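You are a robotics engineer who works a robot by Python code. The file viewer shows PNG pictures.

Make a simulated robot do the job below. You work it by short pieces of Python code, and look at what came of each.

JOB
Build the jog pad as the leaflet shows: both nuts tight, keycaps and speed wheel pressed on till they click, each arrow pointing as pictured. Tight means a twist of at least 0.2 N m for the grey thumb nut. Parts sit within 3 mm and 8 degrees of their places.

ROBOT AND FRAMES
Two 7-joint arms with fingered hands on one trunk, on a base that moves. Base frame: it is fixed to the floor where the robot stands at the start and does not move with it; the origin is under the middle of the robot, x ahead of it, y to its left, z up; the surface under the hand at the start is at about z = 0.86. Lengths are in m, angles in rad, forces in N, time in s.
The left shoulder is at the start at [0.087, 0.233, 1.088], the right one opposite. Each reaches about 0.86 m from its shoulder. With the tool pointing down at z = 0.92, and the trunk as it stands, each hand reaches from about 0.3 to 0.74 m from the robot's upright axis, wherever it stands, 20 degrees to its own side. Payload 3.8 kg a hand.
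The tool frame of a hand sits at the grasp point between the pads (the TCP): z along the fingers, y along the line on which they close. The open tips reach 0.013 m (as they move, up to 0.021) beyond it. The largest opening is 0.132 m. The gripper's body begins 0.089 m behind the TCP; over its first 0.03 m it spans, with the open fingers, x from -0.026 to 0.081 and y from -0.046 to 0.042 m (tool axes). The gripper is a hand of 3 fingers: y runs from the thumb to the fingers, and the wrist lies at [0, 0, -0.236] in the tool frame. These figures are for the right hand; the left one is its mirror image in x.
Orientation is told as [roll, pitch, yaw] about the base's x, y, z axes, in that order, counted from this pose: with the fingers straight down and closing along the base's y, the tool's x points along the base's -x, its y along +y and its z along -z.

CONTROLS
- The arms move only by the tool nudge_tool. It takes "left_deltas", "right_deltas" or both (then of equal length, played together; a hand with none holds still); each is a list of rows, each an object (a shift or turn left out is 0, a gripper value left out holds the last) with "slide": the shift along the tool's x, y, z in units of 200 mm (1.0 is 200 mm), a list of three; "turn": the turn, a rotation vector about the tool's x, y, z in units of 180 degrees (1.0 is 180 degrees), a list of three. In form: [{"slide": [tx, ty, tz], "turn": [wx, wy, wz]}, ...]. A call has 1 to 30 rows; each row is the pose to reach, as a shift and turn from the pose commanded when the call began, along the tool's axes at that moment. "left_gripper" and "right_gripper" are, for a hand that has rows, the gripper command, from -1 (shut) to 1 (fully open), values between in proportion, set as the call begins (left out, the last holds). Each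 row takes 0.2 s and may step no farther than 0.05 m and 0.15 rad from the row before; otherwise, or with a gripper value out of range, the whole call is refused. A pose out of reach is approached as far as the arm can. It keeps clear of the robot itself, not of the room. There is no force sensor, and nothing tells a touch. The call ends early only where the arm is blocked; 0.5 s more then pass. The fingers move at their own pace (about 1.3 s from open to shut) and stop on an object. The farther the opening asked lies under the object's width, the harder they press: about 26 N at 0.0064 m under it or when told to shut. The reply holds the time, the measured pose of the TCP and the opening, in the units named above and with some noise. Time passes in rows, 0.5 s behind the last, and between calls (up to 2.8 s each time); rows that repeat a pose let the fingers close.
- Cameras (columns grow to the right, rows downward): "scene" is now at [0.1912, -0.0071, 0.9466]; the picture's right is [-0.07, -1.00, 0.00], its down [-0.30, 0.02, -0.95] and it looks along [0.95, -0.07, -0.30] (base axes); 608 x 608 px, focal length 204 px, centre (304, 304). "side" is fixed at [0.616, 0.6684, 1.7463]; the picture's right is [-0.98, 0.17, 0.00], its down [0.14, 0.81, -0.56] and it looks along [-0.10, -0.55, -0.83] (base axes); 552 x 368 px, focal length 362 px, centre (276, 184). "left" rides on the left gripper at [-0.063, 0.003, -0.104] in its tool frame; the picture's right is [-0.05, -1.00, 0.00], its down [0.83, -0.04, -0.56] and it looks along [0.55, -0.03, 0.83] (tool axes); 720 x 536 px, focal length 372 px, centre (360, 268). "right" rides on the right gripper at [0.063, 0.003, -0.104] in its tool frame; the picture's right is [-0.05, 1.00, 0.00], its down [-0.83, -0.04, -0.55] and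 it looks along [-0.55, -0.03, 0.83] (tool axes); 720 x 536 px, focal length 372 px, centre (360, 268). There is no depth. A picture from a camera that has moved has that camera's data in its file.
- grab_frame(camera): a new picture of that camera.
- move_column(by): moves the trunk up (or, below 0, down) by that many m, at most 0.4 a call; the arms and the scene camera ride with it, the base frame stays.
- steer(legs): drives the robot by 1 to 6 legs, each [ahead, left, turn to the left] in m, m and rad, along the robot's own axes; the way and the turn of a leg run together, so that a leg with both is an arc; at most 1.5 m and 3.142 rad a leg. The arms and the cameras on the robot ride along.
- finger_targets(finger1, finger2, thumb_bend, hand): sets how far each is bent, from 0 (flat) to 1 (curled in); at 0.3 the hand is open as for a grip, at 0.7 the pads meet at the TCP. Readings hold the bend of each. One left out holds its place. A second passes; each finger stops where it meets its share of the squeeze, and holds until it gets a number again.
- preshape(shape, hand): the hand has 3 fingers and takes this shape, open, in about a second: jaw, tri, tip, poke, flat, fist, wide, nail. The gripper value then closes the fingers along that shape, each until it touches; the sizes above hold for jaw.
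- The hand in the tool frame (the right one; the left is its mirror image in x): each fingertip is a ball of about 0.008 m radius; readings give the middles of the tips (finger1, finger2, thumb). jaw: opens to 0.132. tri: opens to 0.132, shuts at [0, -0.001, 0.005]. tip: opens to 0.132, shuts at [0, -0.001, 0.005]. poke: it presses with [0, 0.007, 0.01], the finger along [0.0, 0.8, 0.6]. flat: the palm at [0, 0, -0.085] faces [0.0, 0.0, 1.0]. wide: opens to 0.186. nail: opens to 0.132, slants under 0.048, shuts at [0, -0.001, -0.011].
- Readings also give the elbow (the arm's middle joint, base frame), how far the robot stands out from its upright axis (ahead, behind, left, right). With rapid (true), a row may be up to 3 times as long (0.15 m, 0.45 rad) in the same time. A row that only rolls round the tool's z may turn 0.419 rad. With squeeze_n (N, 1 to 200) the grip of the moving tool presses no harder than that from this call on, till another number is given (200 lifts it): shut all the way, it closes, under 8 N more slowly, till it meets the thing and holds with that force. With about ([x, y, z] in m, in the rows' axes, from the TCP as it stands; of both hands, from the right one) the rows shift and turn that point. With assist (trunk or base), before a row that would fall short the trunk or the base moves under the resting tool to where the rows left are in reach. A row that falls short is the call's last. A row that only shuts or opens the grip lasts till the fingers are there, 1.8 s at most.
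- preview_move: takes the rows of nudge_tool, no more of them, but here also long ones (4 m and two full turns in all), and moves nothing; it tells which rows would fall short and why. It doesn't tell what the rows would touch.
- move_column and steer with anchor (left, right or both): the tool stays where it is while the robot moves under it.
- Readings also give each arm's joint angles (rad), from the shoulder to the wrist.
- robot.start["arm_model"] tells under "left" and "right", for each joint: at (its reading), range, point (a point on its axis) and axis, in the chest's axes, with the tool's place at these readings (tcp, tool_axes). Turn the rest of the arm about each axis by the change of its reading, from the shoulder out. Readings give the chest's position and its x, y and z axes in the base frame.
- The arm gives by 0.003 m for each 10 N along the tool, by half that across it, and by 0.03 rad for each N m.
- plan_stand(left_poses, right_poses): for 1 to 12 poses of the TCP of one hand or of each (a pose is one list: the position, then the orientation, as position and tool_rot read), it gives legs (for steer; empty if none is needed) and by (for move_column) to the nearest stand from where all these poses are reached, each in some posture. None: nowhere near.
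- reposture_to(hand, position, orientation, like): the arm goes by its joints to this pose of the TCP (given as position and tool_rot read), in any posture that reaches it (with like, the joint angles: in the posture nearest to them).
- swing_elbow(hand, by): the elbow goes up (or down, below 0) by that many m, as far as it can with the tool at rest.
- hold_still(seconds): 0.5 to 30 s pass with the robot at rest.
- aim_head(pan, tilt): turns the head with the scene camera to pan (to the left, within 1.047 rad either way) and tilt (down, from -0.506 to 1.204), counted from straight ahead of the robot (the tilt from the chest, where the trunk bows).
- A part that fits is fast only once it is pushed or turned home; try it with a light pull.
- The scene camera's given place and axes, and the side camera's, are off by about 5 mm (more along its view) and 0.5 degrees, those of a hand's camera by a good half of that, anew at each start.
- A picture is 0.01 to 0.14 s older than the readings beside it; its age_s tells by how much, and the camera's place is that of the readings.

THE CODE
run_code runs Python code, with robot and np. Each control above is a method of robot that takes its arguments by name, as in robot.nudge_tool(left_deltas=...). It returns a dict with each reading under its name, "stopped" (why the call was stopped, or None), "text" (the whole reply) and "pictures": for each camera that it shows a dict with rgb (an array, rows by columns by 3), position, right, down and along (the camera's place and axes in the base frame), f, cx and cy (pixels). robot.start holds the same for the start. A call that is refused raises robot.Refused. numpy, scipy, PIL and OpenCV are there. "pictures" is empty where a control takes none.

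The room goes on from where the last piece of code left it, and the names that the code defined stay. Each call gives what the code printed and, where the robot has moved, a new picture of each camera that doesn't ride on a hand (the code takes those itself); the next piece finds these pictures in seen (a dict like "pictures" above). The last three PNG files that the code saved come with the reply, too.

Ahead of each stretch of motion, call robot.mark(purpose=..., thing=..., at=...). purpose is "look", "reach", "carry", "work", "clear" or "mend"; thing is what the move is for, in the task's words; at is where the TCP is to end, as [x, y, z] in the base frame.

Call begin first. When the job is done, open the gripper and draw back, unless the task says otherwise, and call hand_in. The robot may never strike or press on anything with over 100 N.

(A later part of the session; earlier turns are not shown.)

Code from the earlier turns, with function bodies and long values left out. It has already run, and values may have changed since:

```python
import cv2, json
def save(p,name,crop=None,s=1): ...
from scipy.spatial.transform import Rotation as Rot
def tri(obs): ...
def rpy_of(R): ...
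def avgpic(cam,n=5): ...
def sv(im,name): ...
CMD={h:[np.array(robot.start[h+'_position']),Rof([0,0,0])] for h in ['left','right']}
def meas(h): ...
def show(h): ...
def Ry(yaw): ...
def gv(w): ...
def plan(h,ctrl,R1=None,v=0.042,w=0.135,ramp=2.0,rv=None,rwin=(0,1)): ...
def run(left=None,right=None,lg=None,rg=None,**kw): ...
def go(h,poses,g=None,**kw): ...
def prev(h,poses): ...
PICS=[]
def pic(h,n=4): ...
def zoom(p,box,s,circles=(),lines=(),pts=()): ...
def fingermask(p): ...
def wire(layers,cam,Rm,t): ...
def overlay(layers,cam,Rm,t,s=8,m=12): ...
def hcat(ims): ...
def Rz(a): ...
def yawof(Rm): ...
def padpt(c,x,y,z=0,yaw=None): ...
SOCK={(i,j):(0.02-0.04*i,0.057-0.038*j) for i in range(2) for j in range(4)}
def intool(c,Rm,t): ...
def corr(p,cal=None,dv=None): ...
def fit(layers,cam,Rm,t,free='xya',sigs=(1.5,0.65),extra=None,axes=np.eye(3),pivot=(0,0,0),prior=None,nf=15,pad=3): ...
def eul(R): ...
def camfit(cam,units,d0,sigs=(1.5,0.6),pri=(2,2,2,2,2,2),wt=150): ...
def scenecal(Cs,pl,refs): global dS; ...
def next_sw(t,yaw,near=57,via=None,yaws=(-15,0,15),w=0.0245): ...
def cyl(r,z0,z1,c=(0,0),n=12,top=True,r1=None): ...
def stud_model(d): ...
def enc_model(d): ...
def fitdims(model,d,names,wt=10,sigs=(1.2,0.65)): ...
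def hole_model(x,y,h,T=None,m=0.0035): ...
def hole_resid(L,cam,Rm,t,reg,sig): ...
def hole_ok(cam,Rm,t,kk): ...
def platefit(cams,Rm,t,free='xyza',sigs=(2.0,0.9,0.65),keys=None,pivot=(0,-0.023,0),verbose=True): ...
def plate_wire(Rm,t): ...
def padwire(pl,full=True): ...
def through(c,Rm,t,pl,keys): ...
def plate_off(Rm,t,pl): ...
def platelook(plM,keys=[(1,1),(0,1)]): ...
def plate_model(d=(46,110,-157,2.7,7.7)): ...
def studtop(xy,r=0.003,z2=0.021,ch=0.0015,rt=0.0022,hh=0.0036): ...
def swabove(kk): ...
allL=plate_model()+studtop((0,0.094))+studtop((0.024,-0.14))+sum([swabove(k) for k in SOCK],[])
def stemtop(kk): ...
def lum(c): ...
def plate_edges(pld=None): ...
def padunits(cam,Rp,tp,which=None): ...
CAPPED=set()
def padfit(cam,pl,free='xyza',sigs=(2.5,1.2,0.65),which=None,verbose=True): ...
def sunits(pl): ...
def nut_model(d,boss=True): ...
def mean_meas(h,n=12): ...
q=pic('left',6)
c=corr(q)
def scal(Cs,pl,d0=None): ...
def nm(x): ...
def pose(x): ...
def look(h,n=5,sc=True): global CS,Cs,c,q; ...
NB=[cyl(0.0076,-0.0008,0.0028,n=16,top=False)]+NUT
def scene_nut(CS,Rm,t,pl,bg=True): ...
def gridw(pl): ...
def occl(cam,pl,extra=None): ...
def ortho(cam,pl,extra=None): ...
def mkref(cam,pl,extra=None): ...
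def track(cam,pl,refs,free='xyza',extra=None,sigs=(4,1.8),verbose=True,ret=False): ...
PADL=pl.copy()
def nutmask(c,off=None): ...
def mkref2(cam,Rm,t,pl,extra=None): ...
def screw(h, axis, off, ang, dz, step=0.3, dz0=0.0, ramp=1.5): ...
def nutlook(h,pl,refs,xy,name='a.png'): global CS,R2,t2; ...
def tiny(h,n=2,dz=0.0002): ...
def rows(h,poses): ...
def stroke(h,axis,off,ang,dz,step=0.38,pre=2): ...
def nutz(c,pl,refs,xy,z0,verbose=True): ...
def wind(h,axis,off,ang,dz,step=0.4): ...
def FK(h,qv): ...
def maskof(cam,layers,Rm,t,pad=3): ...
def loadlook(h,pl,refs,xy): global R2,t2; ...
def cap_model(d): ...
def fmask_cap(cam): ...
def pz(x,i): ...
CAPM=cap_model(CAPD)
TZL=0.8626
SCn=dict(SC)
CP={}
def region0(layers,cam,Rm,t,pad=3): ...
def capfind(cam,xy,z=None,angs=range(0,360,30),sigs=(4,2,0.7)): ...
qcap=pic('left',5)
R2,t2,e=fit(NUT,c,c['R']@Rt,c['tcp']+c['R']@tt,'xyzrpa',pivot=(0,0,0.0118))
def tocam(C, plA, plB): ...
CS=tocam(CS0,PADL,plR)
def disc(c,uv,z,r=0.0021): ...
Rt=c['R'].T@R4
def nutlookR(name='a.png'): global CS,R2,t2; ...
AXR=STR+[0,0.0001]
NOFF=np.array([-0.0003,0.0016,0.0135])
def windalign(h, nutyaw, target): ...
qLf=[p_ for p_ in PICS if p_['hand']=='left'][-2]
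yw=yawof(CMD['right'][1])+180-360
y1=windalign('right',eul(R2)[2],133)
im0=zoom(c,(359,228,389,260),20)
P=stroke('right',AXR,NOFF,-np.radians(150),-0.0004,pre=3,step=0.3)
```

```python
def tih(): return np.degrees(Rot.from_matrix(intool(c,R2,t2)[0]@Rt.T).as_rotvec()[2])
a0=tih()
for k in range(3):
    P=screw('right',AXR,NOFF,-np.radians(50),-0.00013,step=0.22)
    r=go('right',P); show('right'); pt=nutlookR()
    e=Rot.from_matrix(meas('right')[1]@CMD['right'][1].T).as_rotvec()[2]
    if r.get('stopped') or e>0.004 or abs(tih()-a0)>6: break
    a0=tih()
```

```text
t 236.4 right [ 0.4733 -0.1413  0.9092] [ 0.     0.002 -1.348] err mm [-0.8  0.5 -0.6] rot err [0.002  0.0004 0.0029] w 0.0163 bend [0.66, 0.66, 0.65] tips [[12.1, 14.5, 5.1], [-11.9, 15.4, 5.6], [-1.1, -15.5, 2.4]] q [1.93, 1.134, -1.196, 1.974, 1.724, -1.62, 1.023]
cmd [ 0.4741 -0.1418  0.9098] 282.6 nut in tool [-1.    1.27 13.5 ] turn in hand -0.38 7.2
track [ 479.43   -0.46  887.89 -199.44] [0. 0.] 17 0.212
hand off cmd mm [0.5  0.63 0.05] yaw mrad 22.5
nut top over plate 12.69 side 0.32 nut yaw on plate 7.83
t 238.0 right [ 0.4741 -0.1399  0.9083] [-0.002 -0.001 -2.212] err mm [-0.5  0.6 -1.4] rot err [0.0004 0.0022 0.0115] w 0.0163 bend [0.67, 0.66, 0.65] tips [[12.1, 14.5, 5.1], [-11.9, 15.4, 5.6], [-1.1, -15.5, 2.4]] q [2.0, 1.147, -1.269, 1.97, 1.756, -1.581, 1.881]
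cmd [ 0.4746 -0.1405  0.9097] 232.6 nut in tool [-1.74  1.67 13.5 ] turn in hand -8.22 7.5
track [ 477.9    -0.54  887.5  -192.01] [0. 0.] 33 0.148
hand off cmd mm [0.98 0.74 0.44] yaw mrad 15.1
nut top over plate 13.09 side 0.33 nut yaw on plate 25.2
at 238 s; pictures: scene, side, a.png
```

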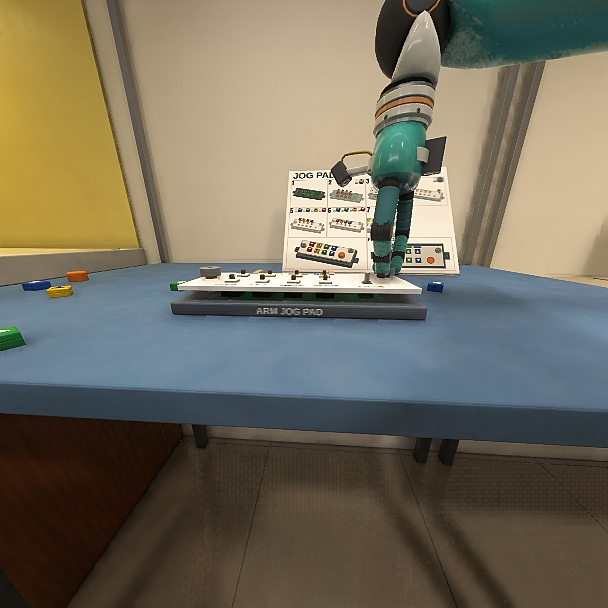

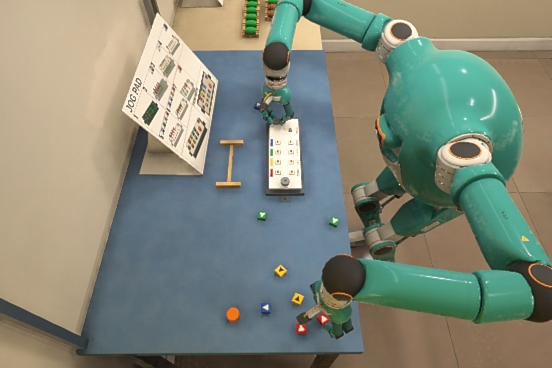

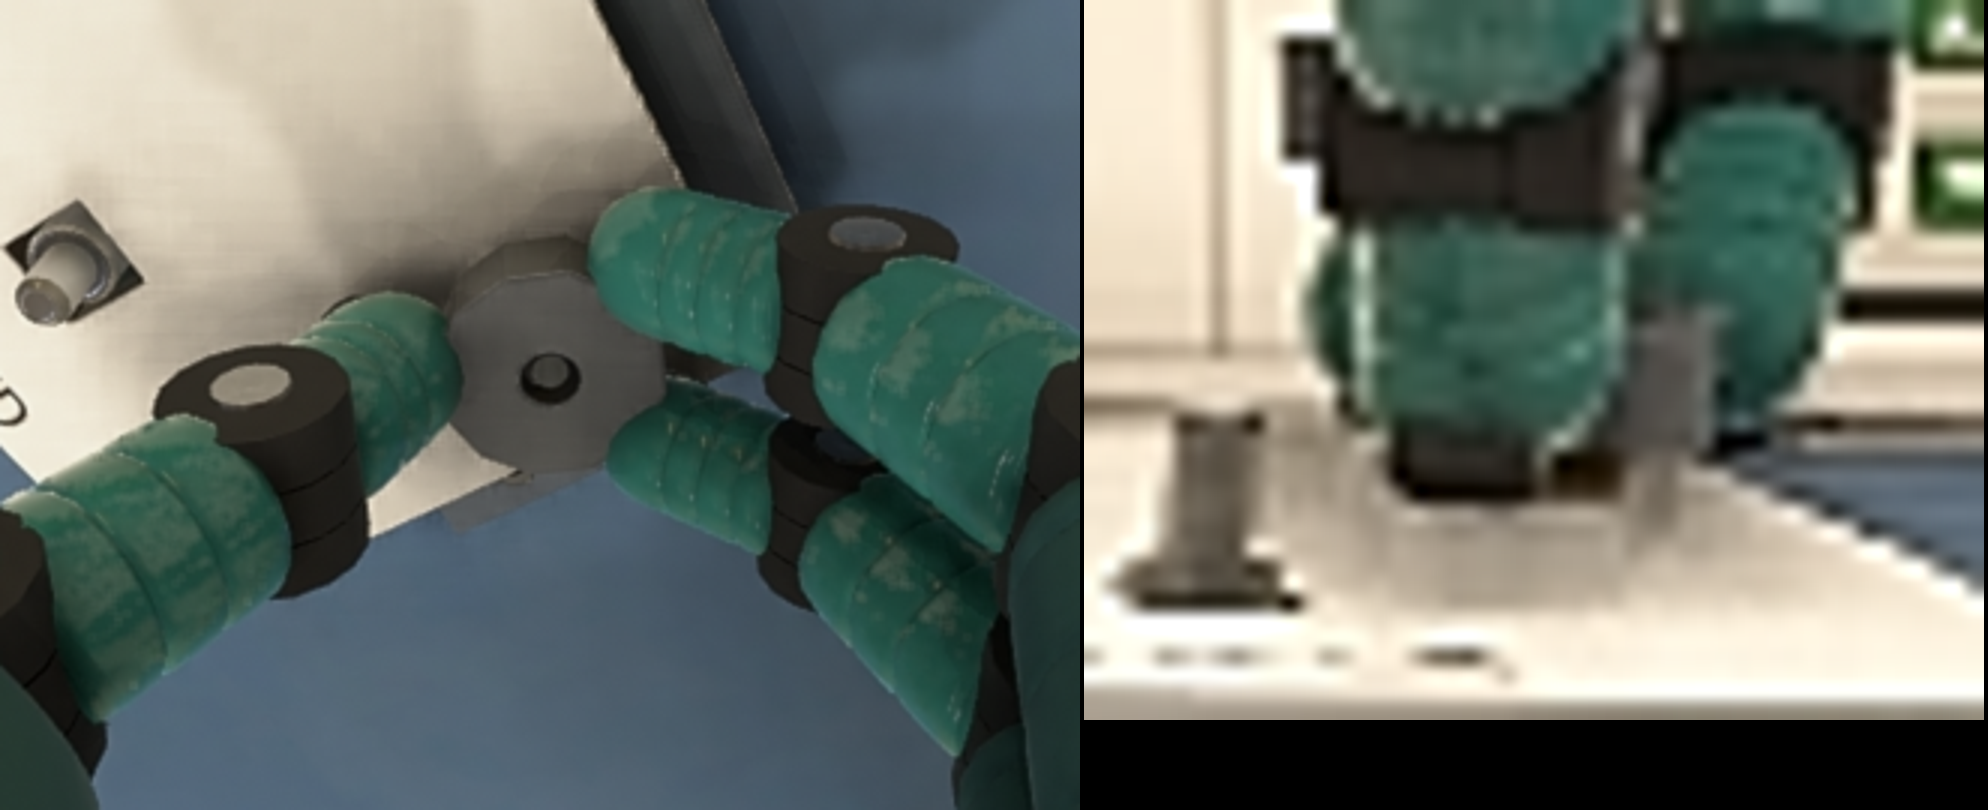

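```python
p,R=CMD['right']; ax=AXR+(R@np.array([-0.0015,0,0]))[:2]
P=screw('right',ax,NOFF,-np.radians(10),0,step=0.07)
go('right',P,g=-1); show('right'); pt=nutlookR('b.png'); cA=c; RA,tA=R2,t2
REFA=mkref(cA,pt,maskof(cA,NB,RA,tA,5)); ptA=pt.copy()
robot.mark(purpose='clear',thing='grey thumb nut (right)',at=CMD['right'][0].tolist())
p,R=CMD['right']; d=R@np.array([0.0015,0,0])
go('right',[(p+d*0.3+[0,0,0.0002],R),(p+d*0.7+[0,0,0.0005],R),(p+d+[0,0,0.001],R)],g=gv(0.034)); show('right'); pt=nutlookR()
ptB=track(c,pt,[REFA],extra=maskof(c,NB,R2,t2,5)); print('spring back mrad',(ptB[3]-ptA[3])*1000)
```

```text
t 239.0 right [ 0.4745 -0.1396  0.9086] [ 0.004  0.002 -2.383] err mm [ 0.6  1.9 -1.1] rot err [-0.0016 -0.0042  0.0151] w 0.0166 bend [0.67, 0.66, 0.65] tips [[12.1, 14.5, 5.1], [-11.6, 16.2, 5.4], [-0.7, -16.9, 4.2]] q [2.004, 1.148, -1.274, 1.976, 1.752, -1.578, 2.056]
cmd [ 0.4739 -0.1415  0.9097] 222.6 nut in tool [-1.85  1.8  13.5 ] turn in hand -11.31 7.4
track [ 478.27   -1.76  887.95 -199.96] [0. 0.] 32 0.135
hand off cmd mm [ 1.73  1.93 -0.01] yaw mrad 23.0
nut top over plate 12.98 side 0.13 nut yaw on plate 18.76
t 240.7 right [ 0.4746 -0.1408  0.9102] [ 0.001  0.    -2.397] err mm [-0.4 -0.3 -0.5] rot err [-0.0007 -0.0007  0.0011] w 0.0345 bend [0.6, 0.6, 0.59] tips [[12.1, 25.3, 4.9], [-11.9, 25.2, 5.1], [-0.7, -26.0, 3.9]] q [2.007, 1.147, -1.272, 1.972, 1.754, -1.583, 2.066]
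cmd [ 0.475  -0.1405  0.9107] 222.6 nut in tool [-0.94  1.03 13.5 ] turn in hand -10.88 8.9
track [ 476.65    0.13  888.09 -181.87] [0. 0.] 31 0.151
hand off cmd mm [ 0.79  0.09 -0.15] yaw mrad 4.9
nut top over plate 13.03 side 0.09 nut yaw on plate 17.32
track [ 476.69    0.11  888.12 -182.2 ] [0. 0.] 44 0.065
spring back mrad 17.760251928188364
at 241 s; pictures: scene, side, b.png, a.png
```

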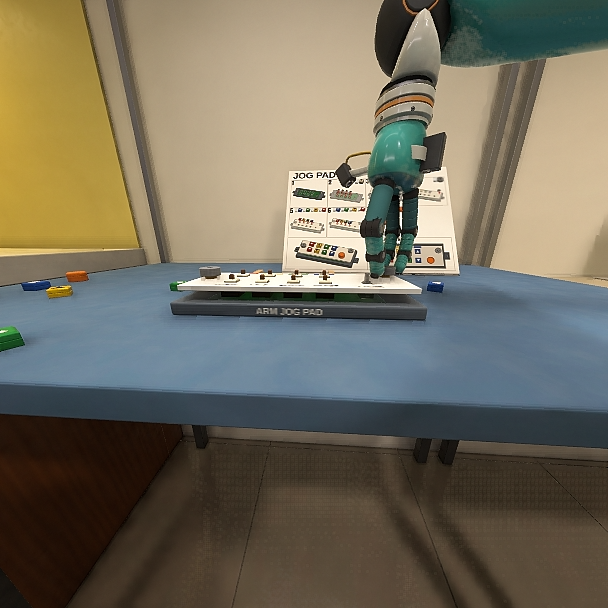

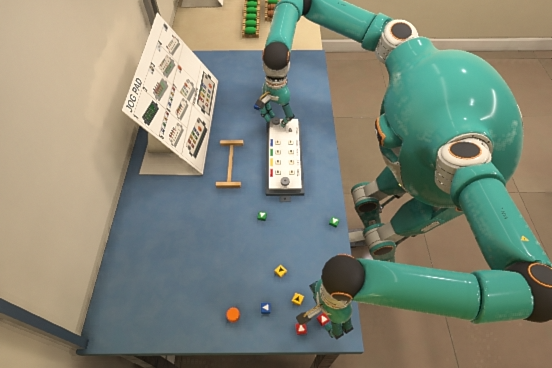

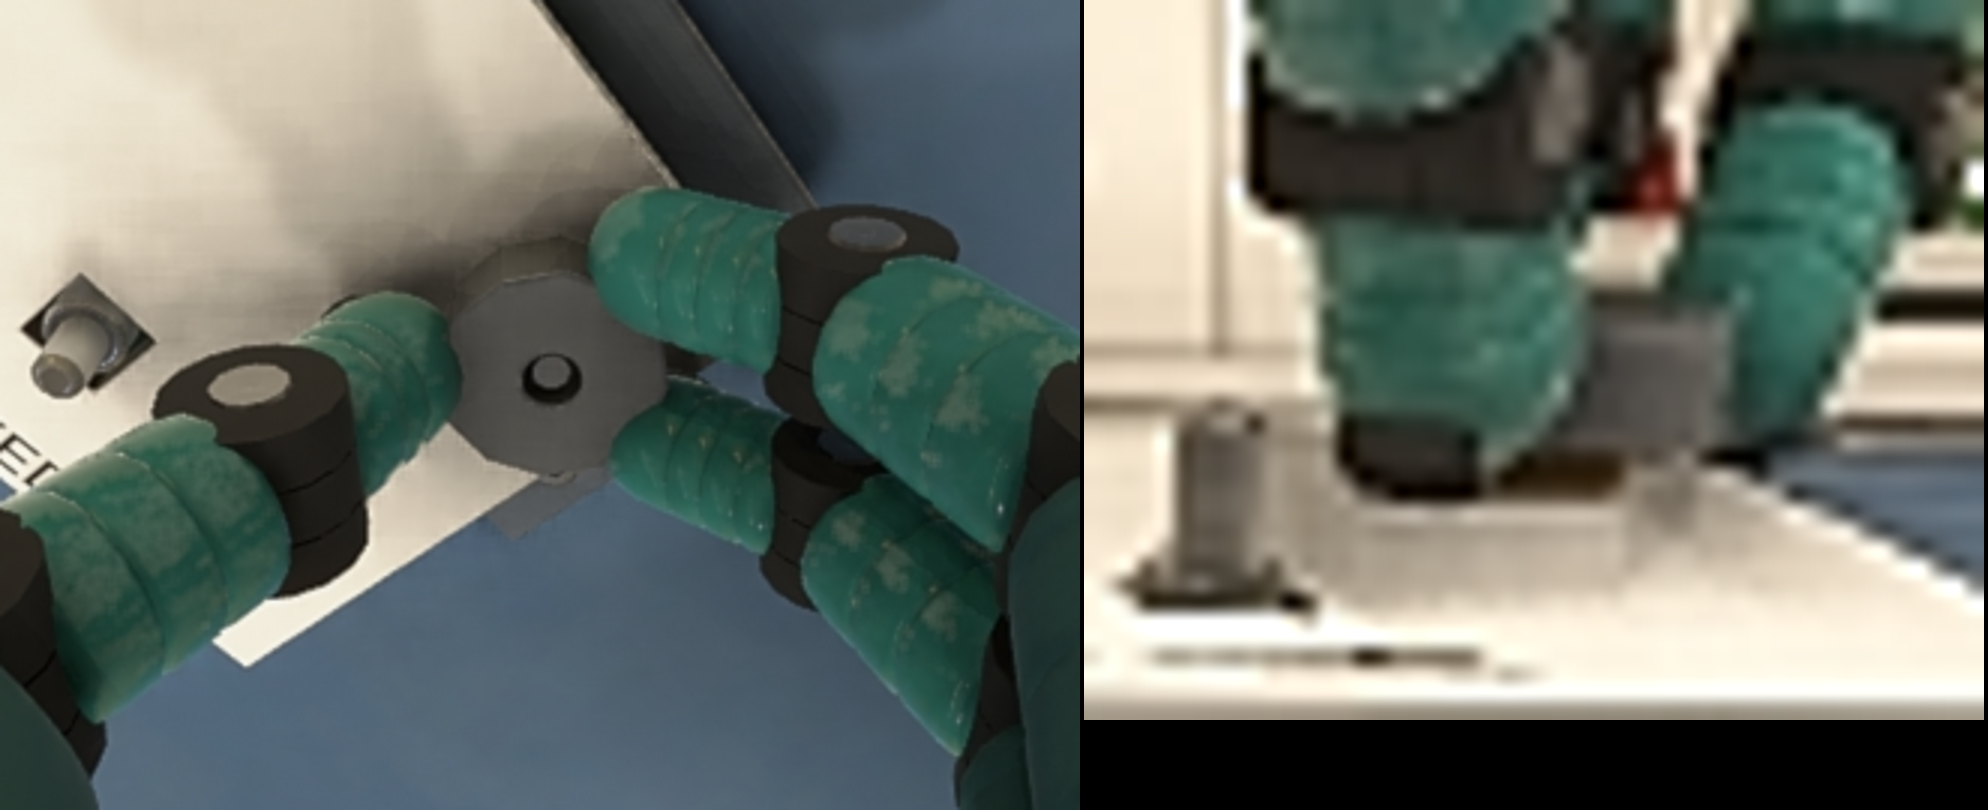

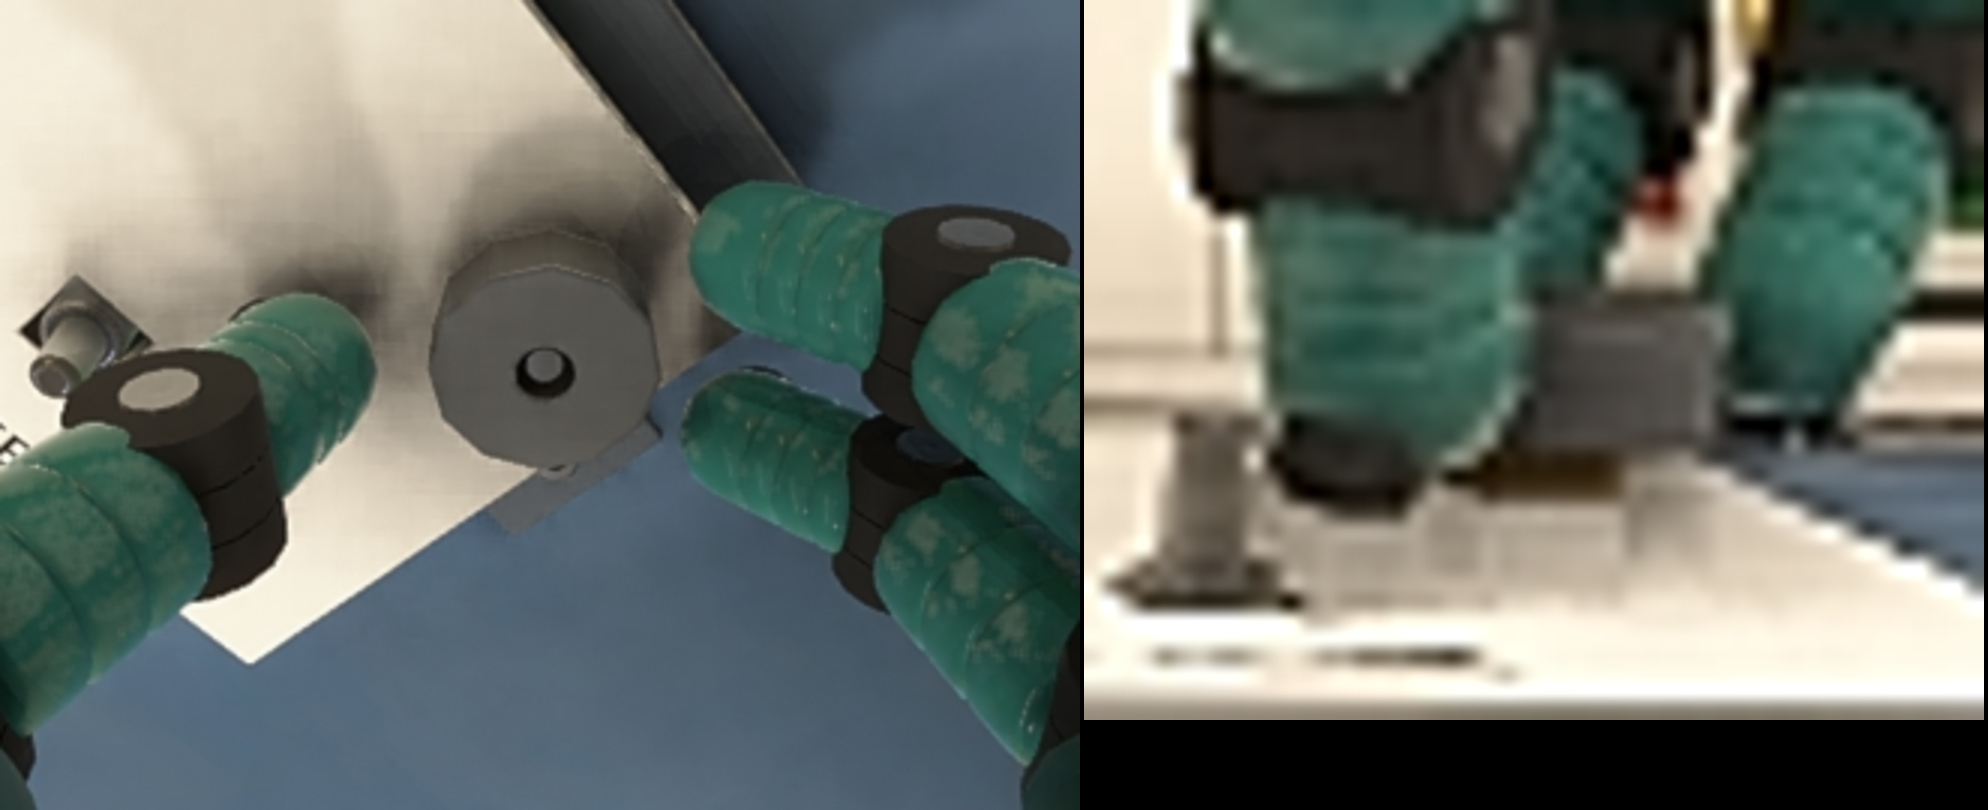

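```python
CAPPED.add('R')
cc=corr(qcap)
def capmask(cam):
    # finger mask that leaves green caps alone (fingers are teal)
    return fingermask(cam)
for k in ('r1','r2','y2'):
    R_,t_,e,o=capfind(cc,CP[k],TZL,angs=np.degrees(CP[k][2])+np.array([0,90,180,270])); R5,t5,e5=fit(CAPM,cc,R_,t_,'xyza',sigs=(0.65,))
    print(k,CP[k][:2],t_,eul(R_)[2],round(e,1),o,'free z',t5,round(e5,1)); CP[k]=np.r_[t_[:2],np.radians(eul(R_)[2])]
    if k=='r1': im=overlay(CAPM,cc,R_,t_,s=8)
sv(im,'a.png')
COFF=np.array([0,-0.0003,0.0137])
def pickpose(k,side,z=TZL):
    # side +90: arrow toward the thumb; -90: arrow toward the fingers
    R=Ry(CP[k][2]+np.radians(side)); return np.r_[CP[k][:2],z]-R@COFF,R
pg,R1=pickpose('r1',90); print(pg,CMD['left'][0])
PL=plan('left',[pg+[0,0,0.03],pg+[0,0,0.015],pg],R1,v=0.01,rwin=(0,0.6))
CP['bR']=np.array([0.5173,-0.2566,np.radians(49.1)])
pb,Rb=pickpose('bR',-90,0.8655); hvb=pb+[0,0,0.055]; p=CMD['right'][0]
PR=plan('right',[p+[0,0,0.05],p+[0.005,-0.02,0.065],hvb+[0,0.02,0.03],hvb],Rb,v=0.03,w=0.14,rwin=(0.08,1)); print(len(PL),len(PR),prev('right',PR))
```

```text
r1 [0.4754 0.4734] [0.4772 0.4689 0.8626] -69.2 7.0 [27.8, 28.1, 30.6] free z [0.4781 0.4693 0.8651] 6.6
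r2 [0.5312 0.485 ] [0.5321 0.4801 0.8626] -92.8 6.0 [30.1, 30.6, 31.5] free z [0.5321 0.4802 0.864 ] 5.8
y2 [0.5242 0.417 ] [0.5255 0.4134 0.8626] -126.3 9.9 [25.5, 25.9, 28.1] free z [0.5256 0.4141 0.8639] 10.1
[0.4771 0.4692 0.8763] [0.4754 0.4734 0.925 ]
7 15 every row is in reach
right fingertips at the last pose, as now bent (base frame): [[0.525, -0.229, 0.928], [0.543, -0.245, 0.928], [0.5, -0.276, 0.93]]
at 241 s; pictures: scene, side, a.png
```

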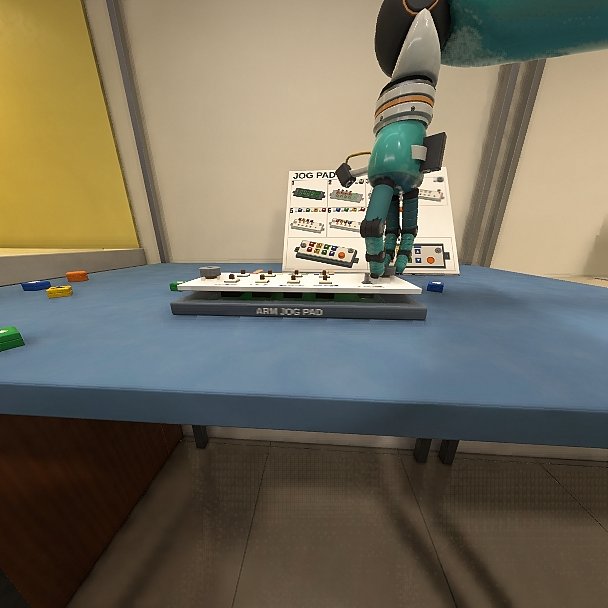

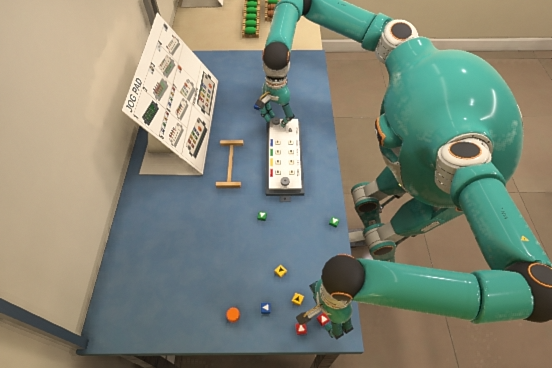

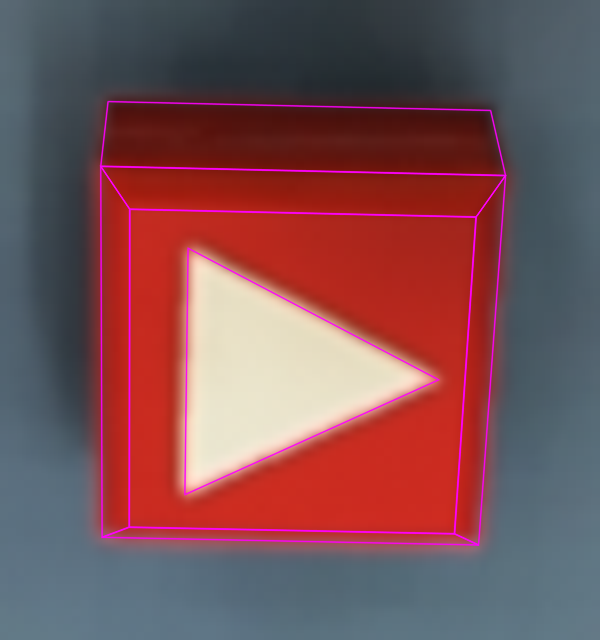

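```python
pg,R1=pickpose('r1',90,0.8642); pg[:2]+=[0.0005,0.0002]
PL=plan('left',[pg+[0,0,0.03],pg+[0,0,0.015],pg],R1,v=0.004,rwin=(0,0.6)); print(len(PL))
robot.mark(purpose='reach',thing='red keycap (far row)',at=pg.tolist())
run(left=PL,right=PR,lg=gv(0.033),rg=gv(0.034)); show('left'); show('right')
qbR=pic('right',5); look('left',sc=False)
Rk,tk,e=fit(CAPM,c,Rz(CP['r1'][2]),np.r_[CP['r1'][:2],0.8642],'xya',sigs=(3,1.5,0.65)); R5,t5,e5=fit(CAPM,c,Rk,tk,'xyza',sigs=(0.65,)); print(tk,eul(Rk),intool(c,Rk,tk)[1],e,'|',t5,intool(c,R5,t5)[1],e5)
sv(zoom(c,(240,170,480,350),6,lines=wire(CAPM,c,R5,t5)),'a.png')
```

```text
14
t 244.2 left [0.4754 0.4682 0.8781] [-0.006  0.001  0.368] err mm [-2.2 -1.2  0.2] rot err [-0.006  -0.0012  0.005 ] w 0.0325 bend [0.6, 0.6, 0.6] tips [[-11.6, 23.2, 5.7], [12.5, 24.2, 4.7], [-0.7, -25.1, 3.4]] q [1.787, 1.888, -1.442, 1.834, -1.333, 1.375, -0.822]
t 244.2 right [ 0.5182 -0.2554  0.9332] [ 0.002  0.002 -0.712] err mm [ 0.7  1.  -1. ] rot err [0.0028 0.0002 0.0018] w 0.0345 bend [0.6, 0.6, 0.59] tips [[12.1, 25.3, 4.9], [-11.9, 25.2, 5.1], [-0.7, -26.0, 3.9]] q [1.84, 1.333, -1.094, 1.796, 1.73, -1.696, 0.012]
[0.4781 0.4704 0.8642] [  0.    0.  -69.3] [-0.0009  0.0007  0.0137] 6.436917203316438 | [0.4774 0.4701 0.8628] [-0.      0.0007  0.0151] 5.964705774394611
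at 244 s; pictures: scene, side, a.png
```

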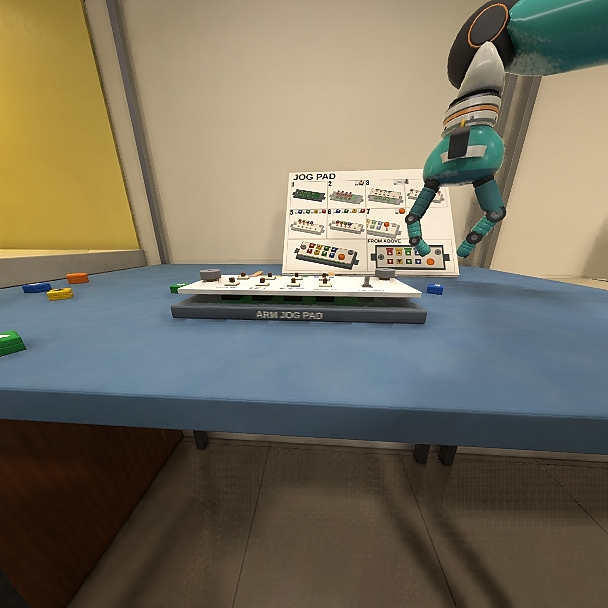

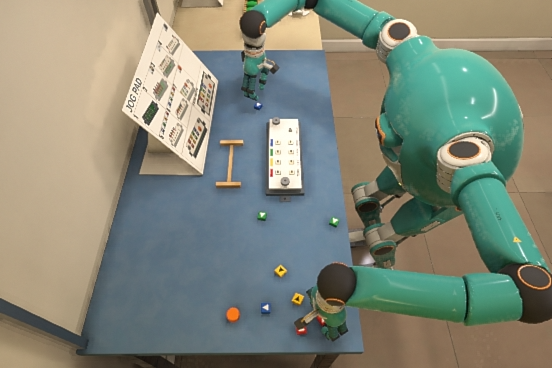

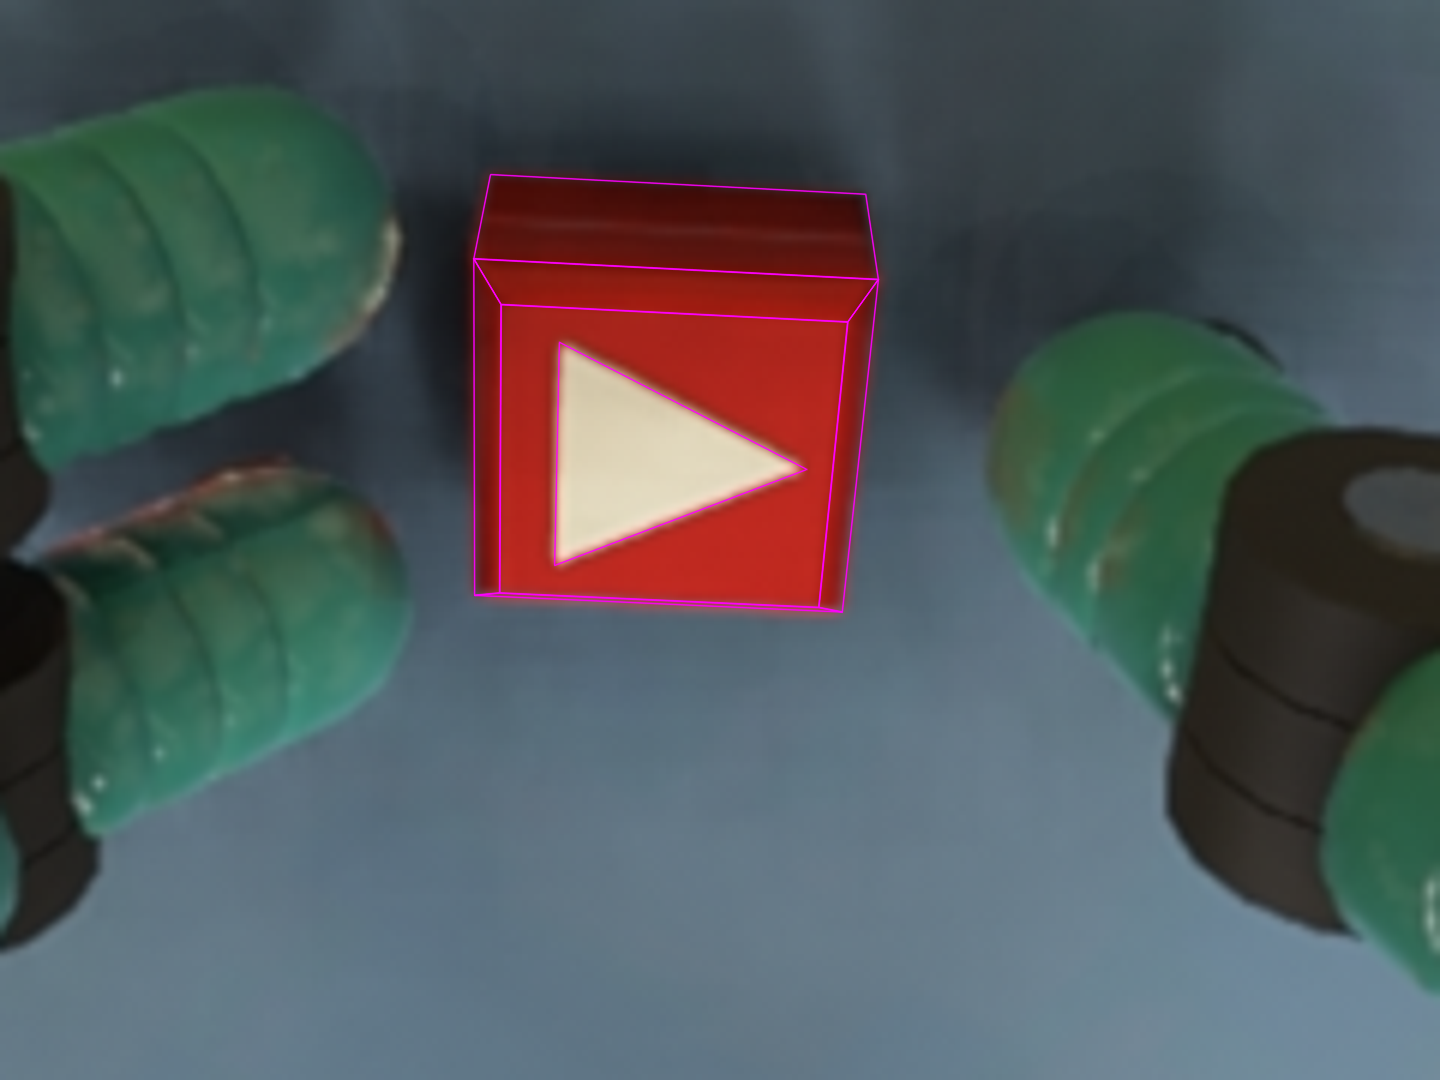

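```python
def capfit(c,Rm,t,free='xyzrpa',sigs=(1.5,0.65)):
    R_,t_,e=fit(CAPM,c,Rm,t,'xya',sigs=(3,1.5)); R_,t_,e=fit(CAPM,c,R_,t_,free,sigs=sigs,pivot=(0,0,0.013)); Ri,ti=intool(c,R_,t_)
    print('cap',t_,eul(R_),'in tool',(ti*1000).round(2),round(e,1)); return R_,t_
p,R=CMD['left']; d=R@np.array([0,0.0007,0.0015])
go('left',[(p+d*f,R) for f in (0.5,0.8,0.9,1.0)],g=gv(0.014),squeeze_n=16); show('left')
look('left',sc=False); Rk,tk=capfit(c,R5,t5); Ri,ti=intool(c,Rk,tk)
sv(zoom(c,(240,170,480,350),6,lines=wire(CAPM,c,Rk,tk)),'a.png')
```

```text
t 245.5 left [0.4762 0.4695 0.8765] [-0.006 -0.001  0.368] err mm [-1.1 -0.6  0.1] rot err [-0.0052 -0.0031  0.005 ] w 0.0192 bend [0.65, 0.65, 0.65] tips [[-12.0, 17.5, 4.9], [12.3, 17.0, 4.3], [-0.6, -15.8, 2.8]] q [1.784, 1.888, -1.443, 1.831, -1.333, 1.37, -0.824]
cap [0.4764 0.4697 0.8622] [ -1.2   0.2 -69. ] in tool [ 0.99  0.04 14.21] 10.1
at 246 s; pictures: scene, side, a.png
```

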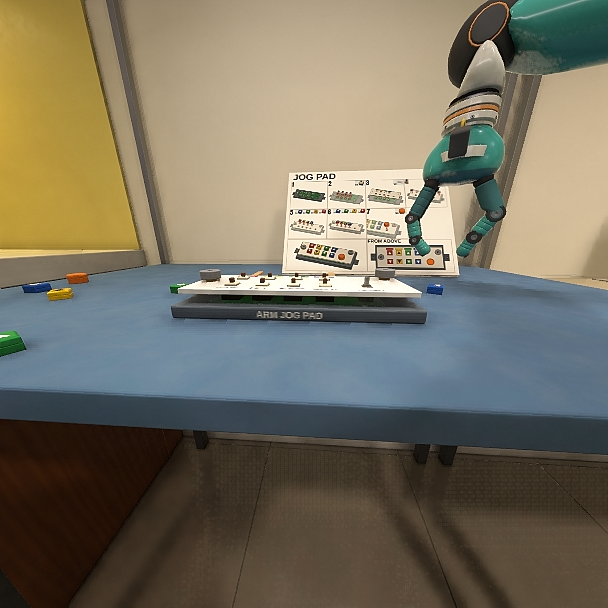

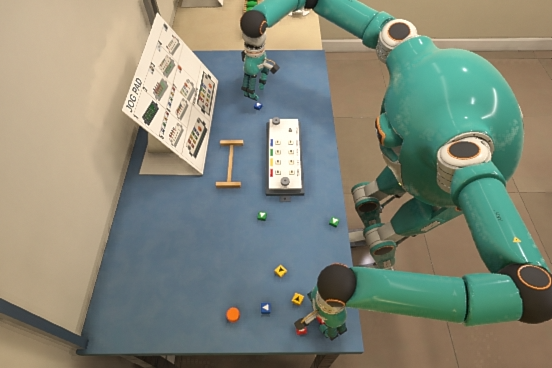

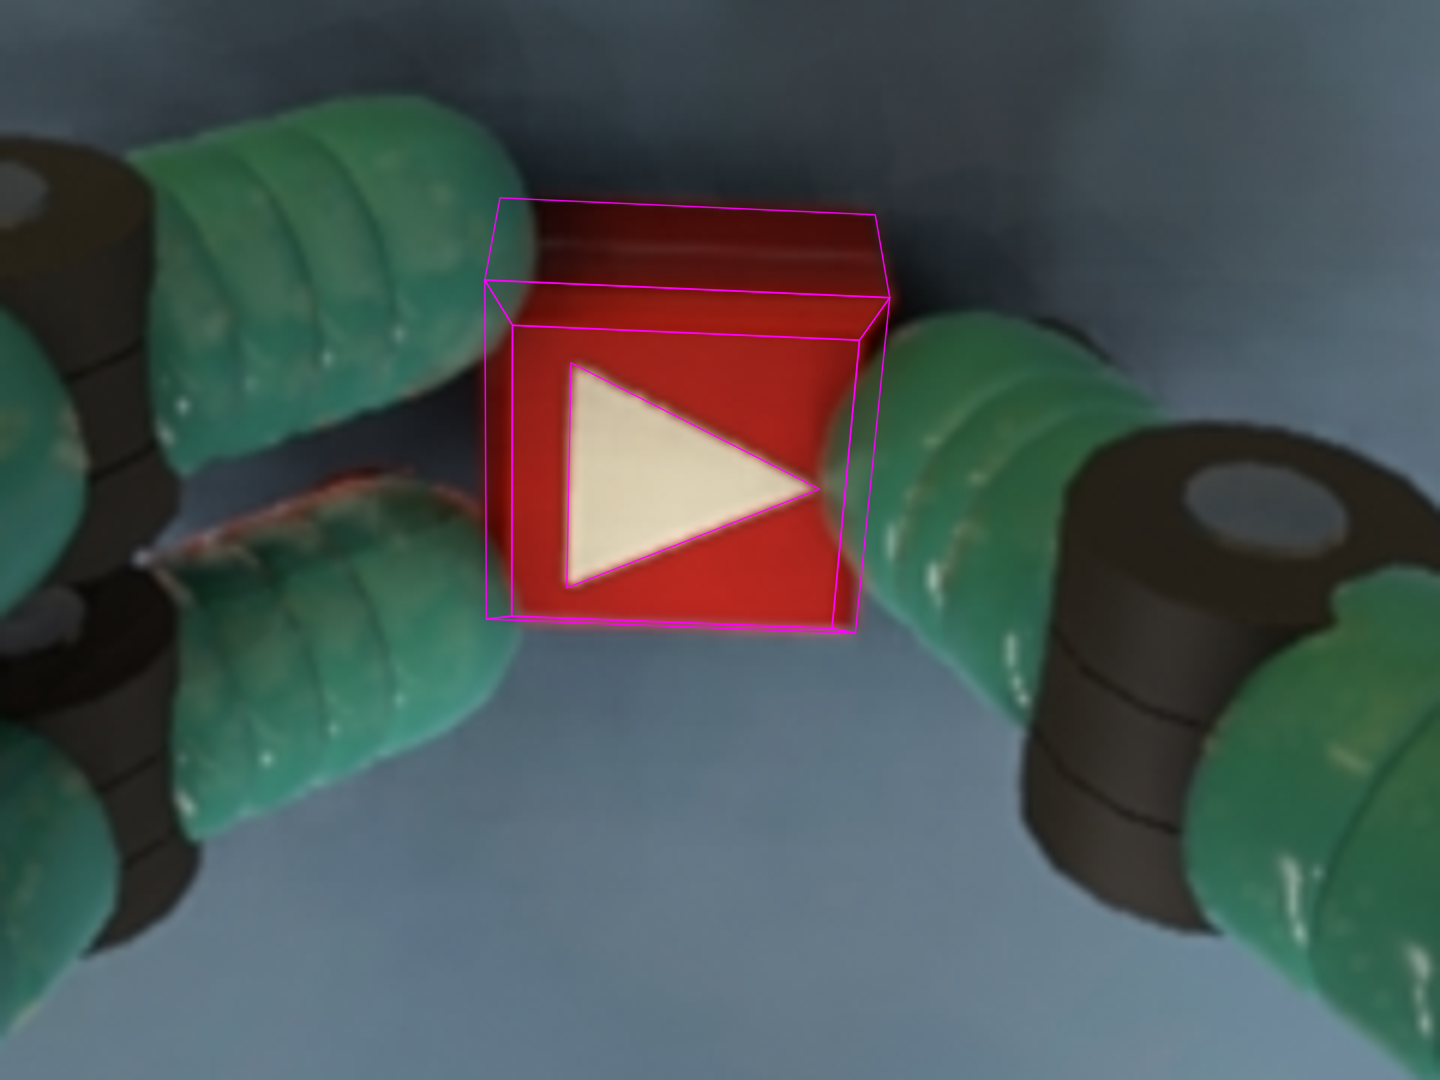

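```python
def fmask2(p,lo=56):
    hsv=cv2.cvtColor(cv2.GaussianBlur(p['rgb'],(0,0),0.8),cv2.COLOR_RGB2HSV)
    m=((hsv[...,0]>lo)&(hsv[...,0]<97)&(hsv[...,1]>60)).astype(np.uint8)
    m=cv2.morphologyEx(m,cv2.MORPH_OPEN,np.ones((4,4),np.uint8)); m=cv2.morphologyEx(m,cv2.MORPH_CLOSE,np.ones((5,5),np.uint8))
    return cv2.dilate(m,np.ones((5,5),np.uint8))>0
c['fm']=fmask2(c); Rk,tk=capfit(c,Rk,tk); Ri,ti=intool(c,Rk,tk); FMG={'left':cv2.dilate(c['fm'].astype(np.uint8),np.ones((3,3),np.uint8))>0}
def placepose(kk,pl,Ri,ti,zb):
    Rg=Rz(pl[3]+(0 if kk[0]==0 else np.pi)); Ri0=Ry(0).T@Rz(np.radians(yawof(Ry(0)@Ri)))
    R=Rg@Ri0.T; return padpt(pl[:3],*SOCK[kk],zb,pl[3])-R@ti,R
def carry(h,kk,pl,Ri,ti,zb=0.050):
    tgt,R1=placepose(kk,pl,Ri,ti,zb); p,R=CMD[h]; d=(tgt-p)*[1,1,0]; d/=np.linalg.norm(d)
    rv=Rot.from_matrix(R1@R.T).as_rotvec()
    P=plan(h,[p+[0,0,0.07],p+d*0.02+[0,0,0.10],tgt-d*0.05+[0,0,0.02],tgt],R1,v=0.04,w=0.14,rwin=(0.05,0.97))
    return P
P=carry('left',(0,0),PADL,Ri,ti); print(len(P),P[-1][0],np.degrees(rpy_of(P[-1][1])))
robot.mark(purpose='carry',thing='red keycap (far row)',at=(P[-1][0]-[0,0,0.038]).tolist())
go('left',P); show('left'); look('left',6); c['fm']=fmask2(c)
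Rk,tk=capfit(c,c['R']@Ri,c['tcp']+c['R']@ti)
sv(zoom(c,(180,60,540,380),4,lines=wire(CAPM,c,Rk,tk)+wire(allL,c,Rz(PADL[3]),PADL[:3])),'a.png')
sv(zoom(CS,(190,210,310,300),10,lines=wire(CAPM,CS,Rk,tk)+wire(allL,CS,Rz(PADL[3]),PADL[:3])),'b.png')
```

```text
cap [0.4764 0.4699 0.8623] [ -1.    0.8 -69.2] in tool [ 0.91  0.18 14.11] 8.8
14 [0.5068 0.0552 0.9482] [ 0.     -0.     80.0494]
t 248.8 left [0.5065 0.0552 0.9495] [-0.004  0.     1.403] err mm [-0.3 -0.   1.3] rot err [-0.0007 -0.0039  0.0059] w 0.0138 bend [0.66, 0.66, 0.66] tips [[-12.5, 13.4, 4.3], [12.3, 14.3, 5.6], [-0.1, -15.3, 3.6]] q [2.264, 0.92, -1.442, 1.731, -1.258, 1.539, 1.164]
cap [0.5072 0.0516 0.9285] [12.1  1.8  7.3] in tool [ 3.51 -0.99 19.66] 25.6
at 249 s; pictures: scene, side, a.png, b.png
```

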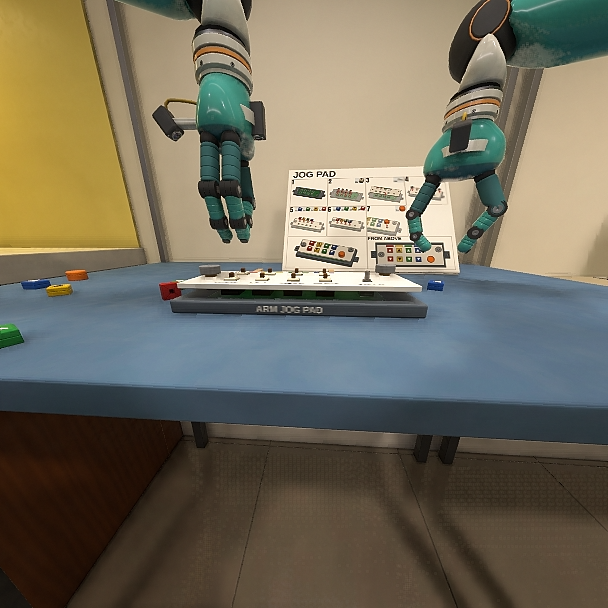

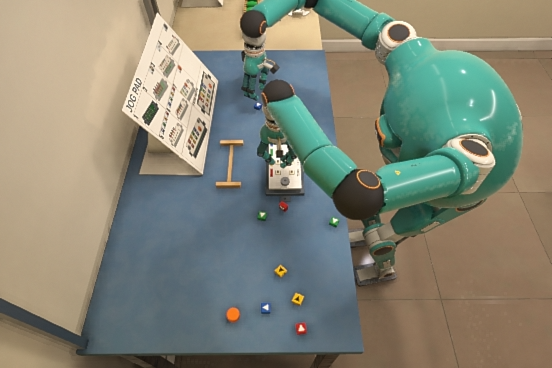

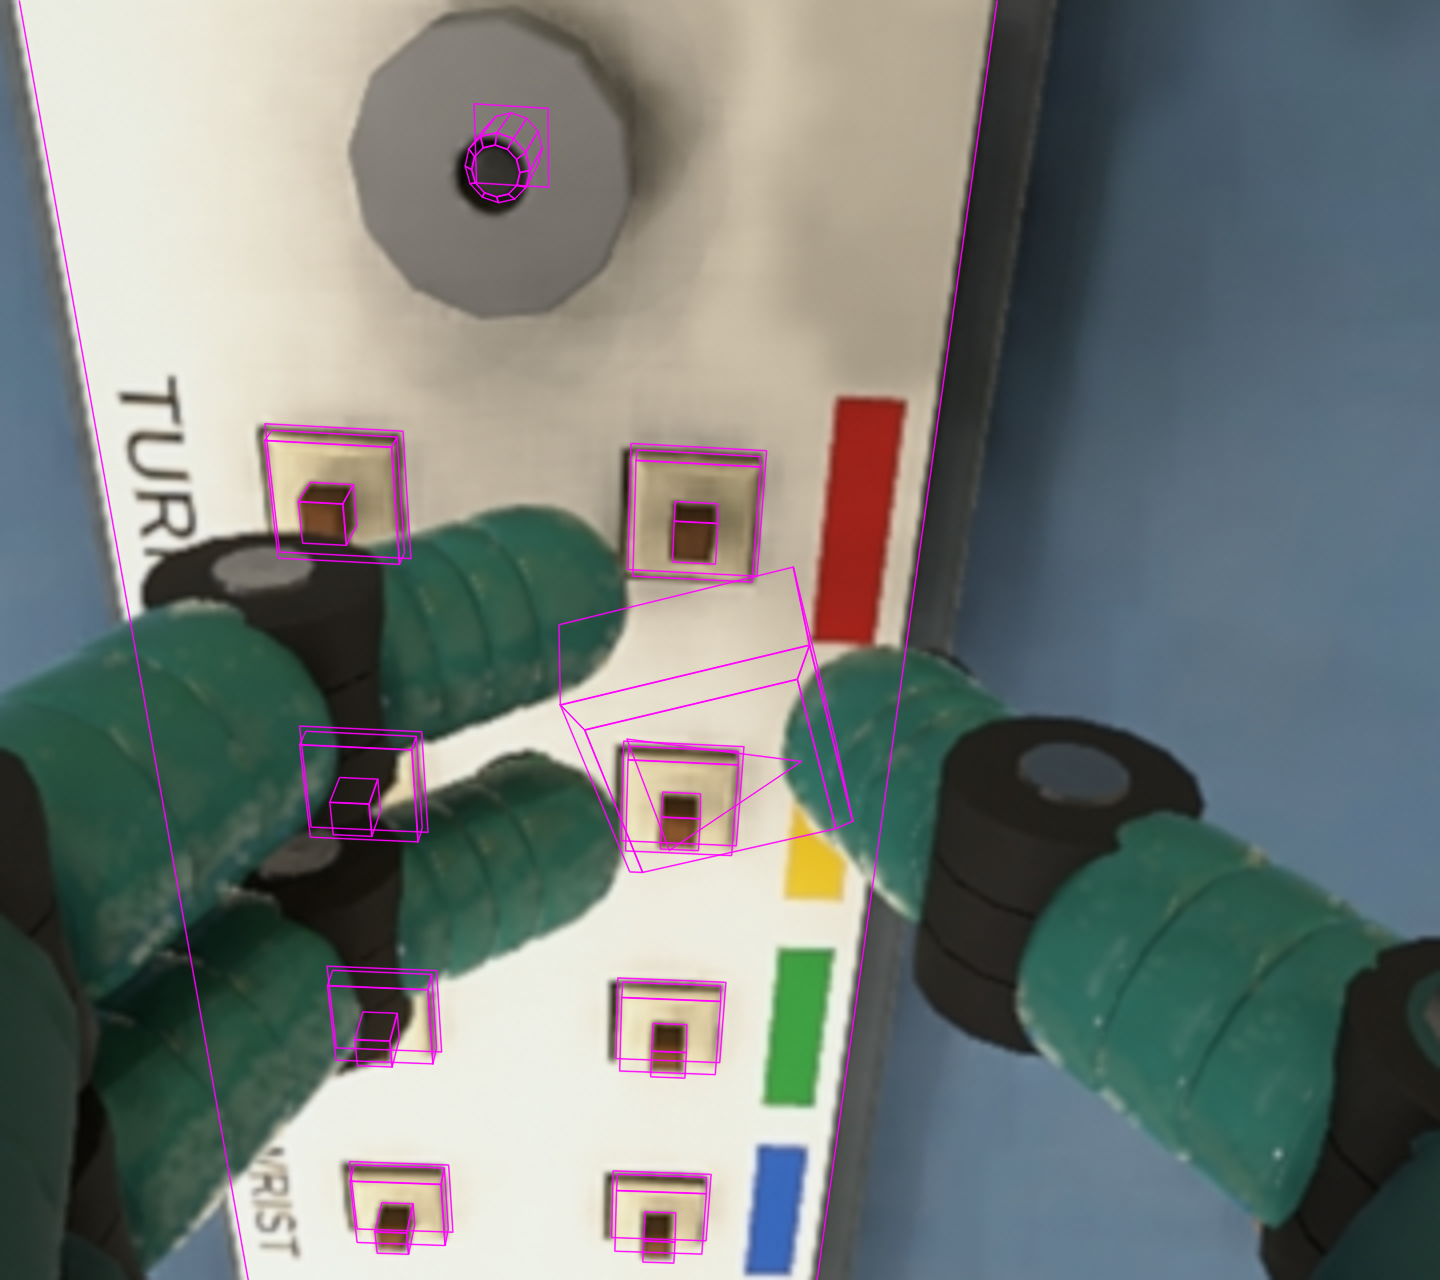

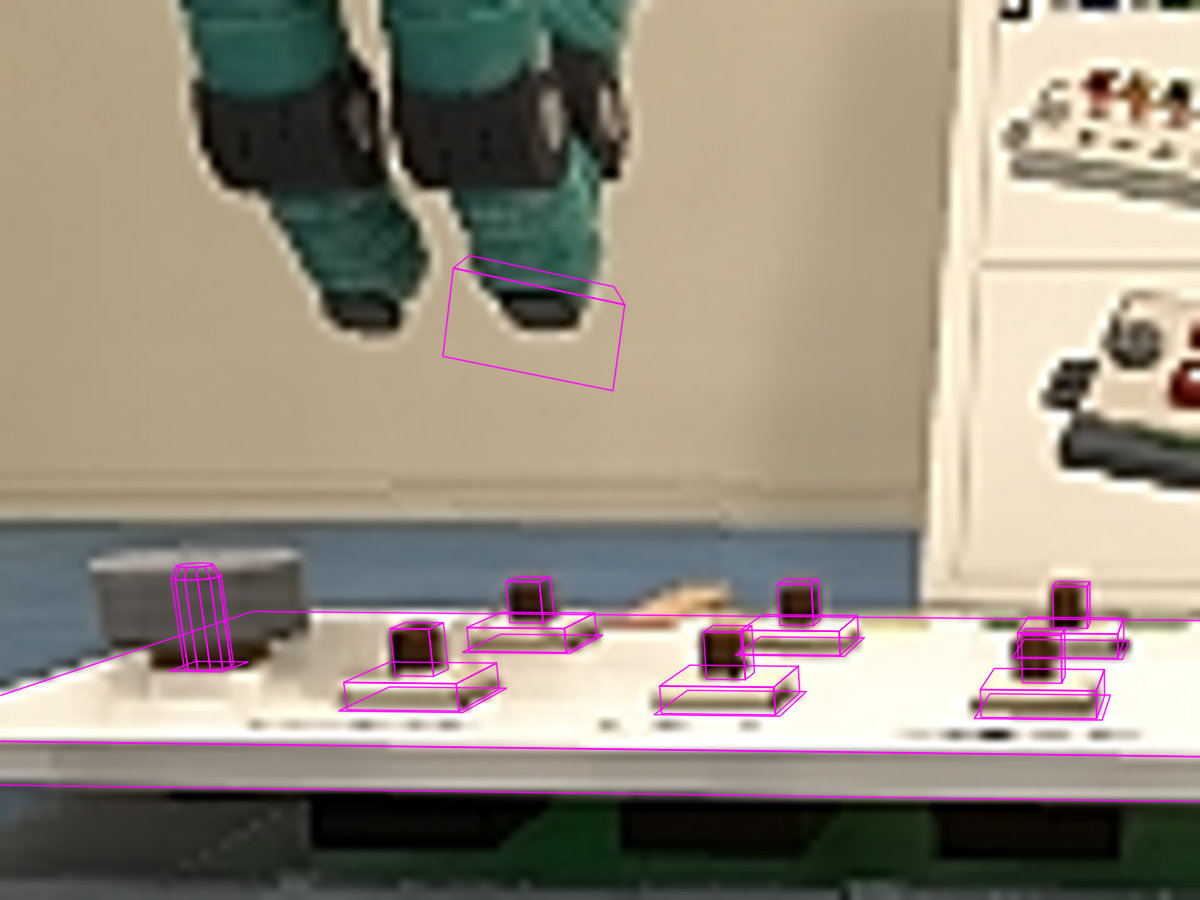

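```python
Cs=avgpic('scene',12); CS=scal(Cs,PADL); Cd=avgpic('side',12); SCn['rgb']=Cd['rgb']
sv(hcat([zoom(CS,(145,265,205,320),16),zoom(SCn,(250,175,320,235),14)]),'a.png'); save(q,'b.png',s=1.3)
X,res=tri([(CS,169.5,291),(SCn,284,206)]); print(X,res)
```

```text
scene [ 4.4  1.3 -4.1 -2.2  3.3 -8.1] 22.7
[0.5063 0.1544 0.8708] [array([ 0.4657, -0.234 ]), array([0.1431, 0.2006])]
at 249 s; pictures: a.png, b.png
```

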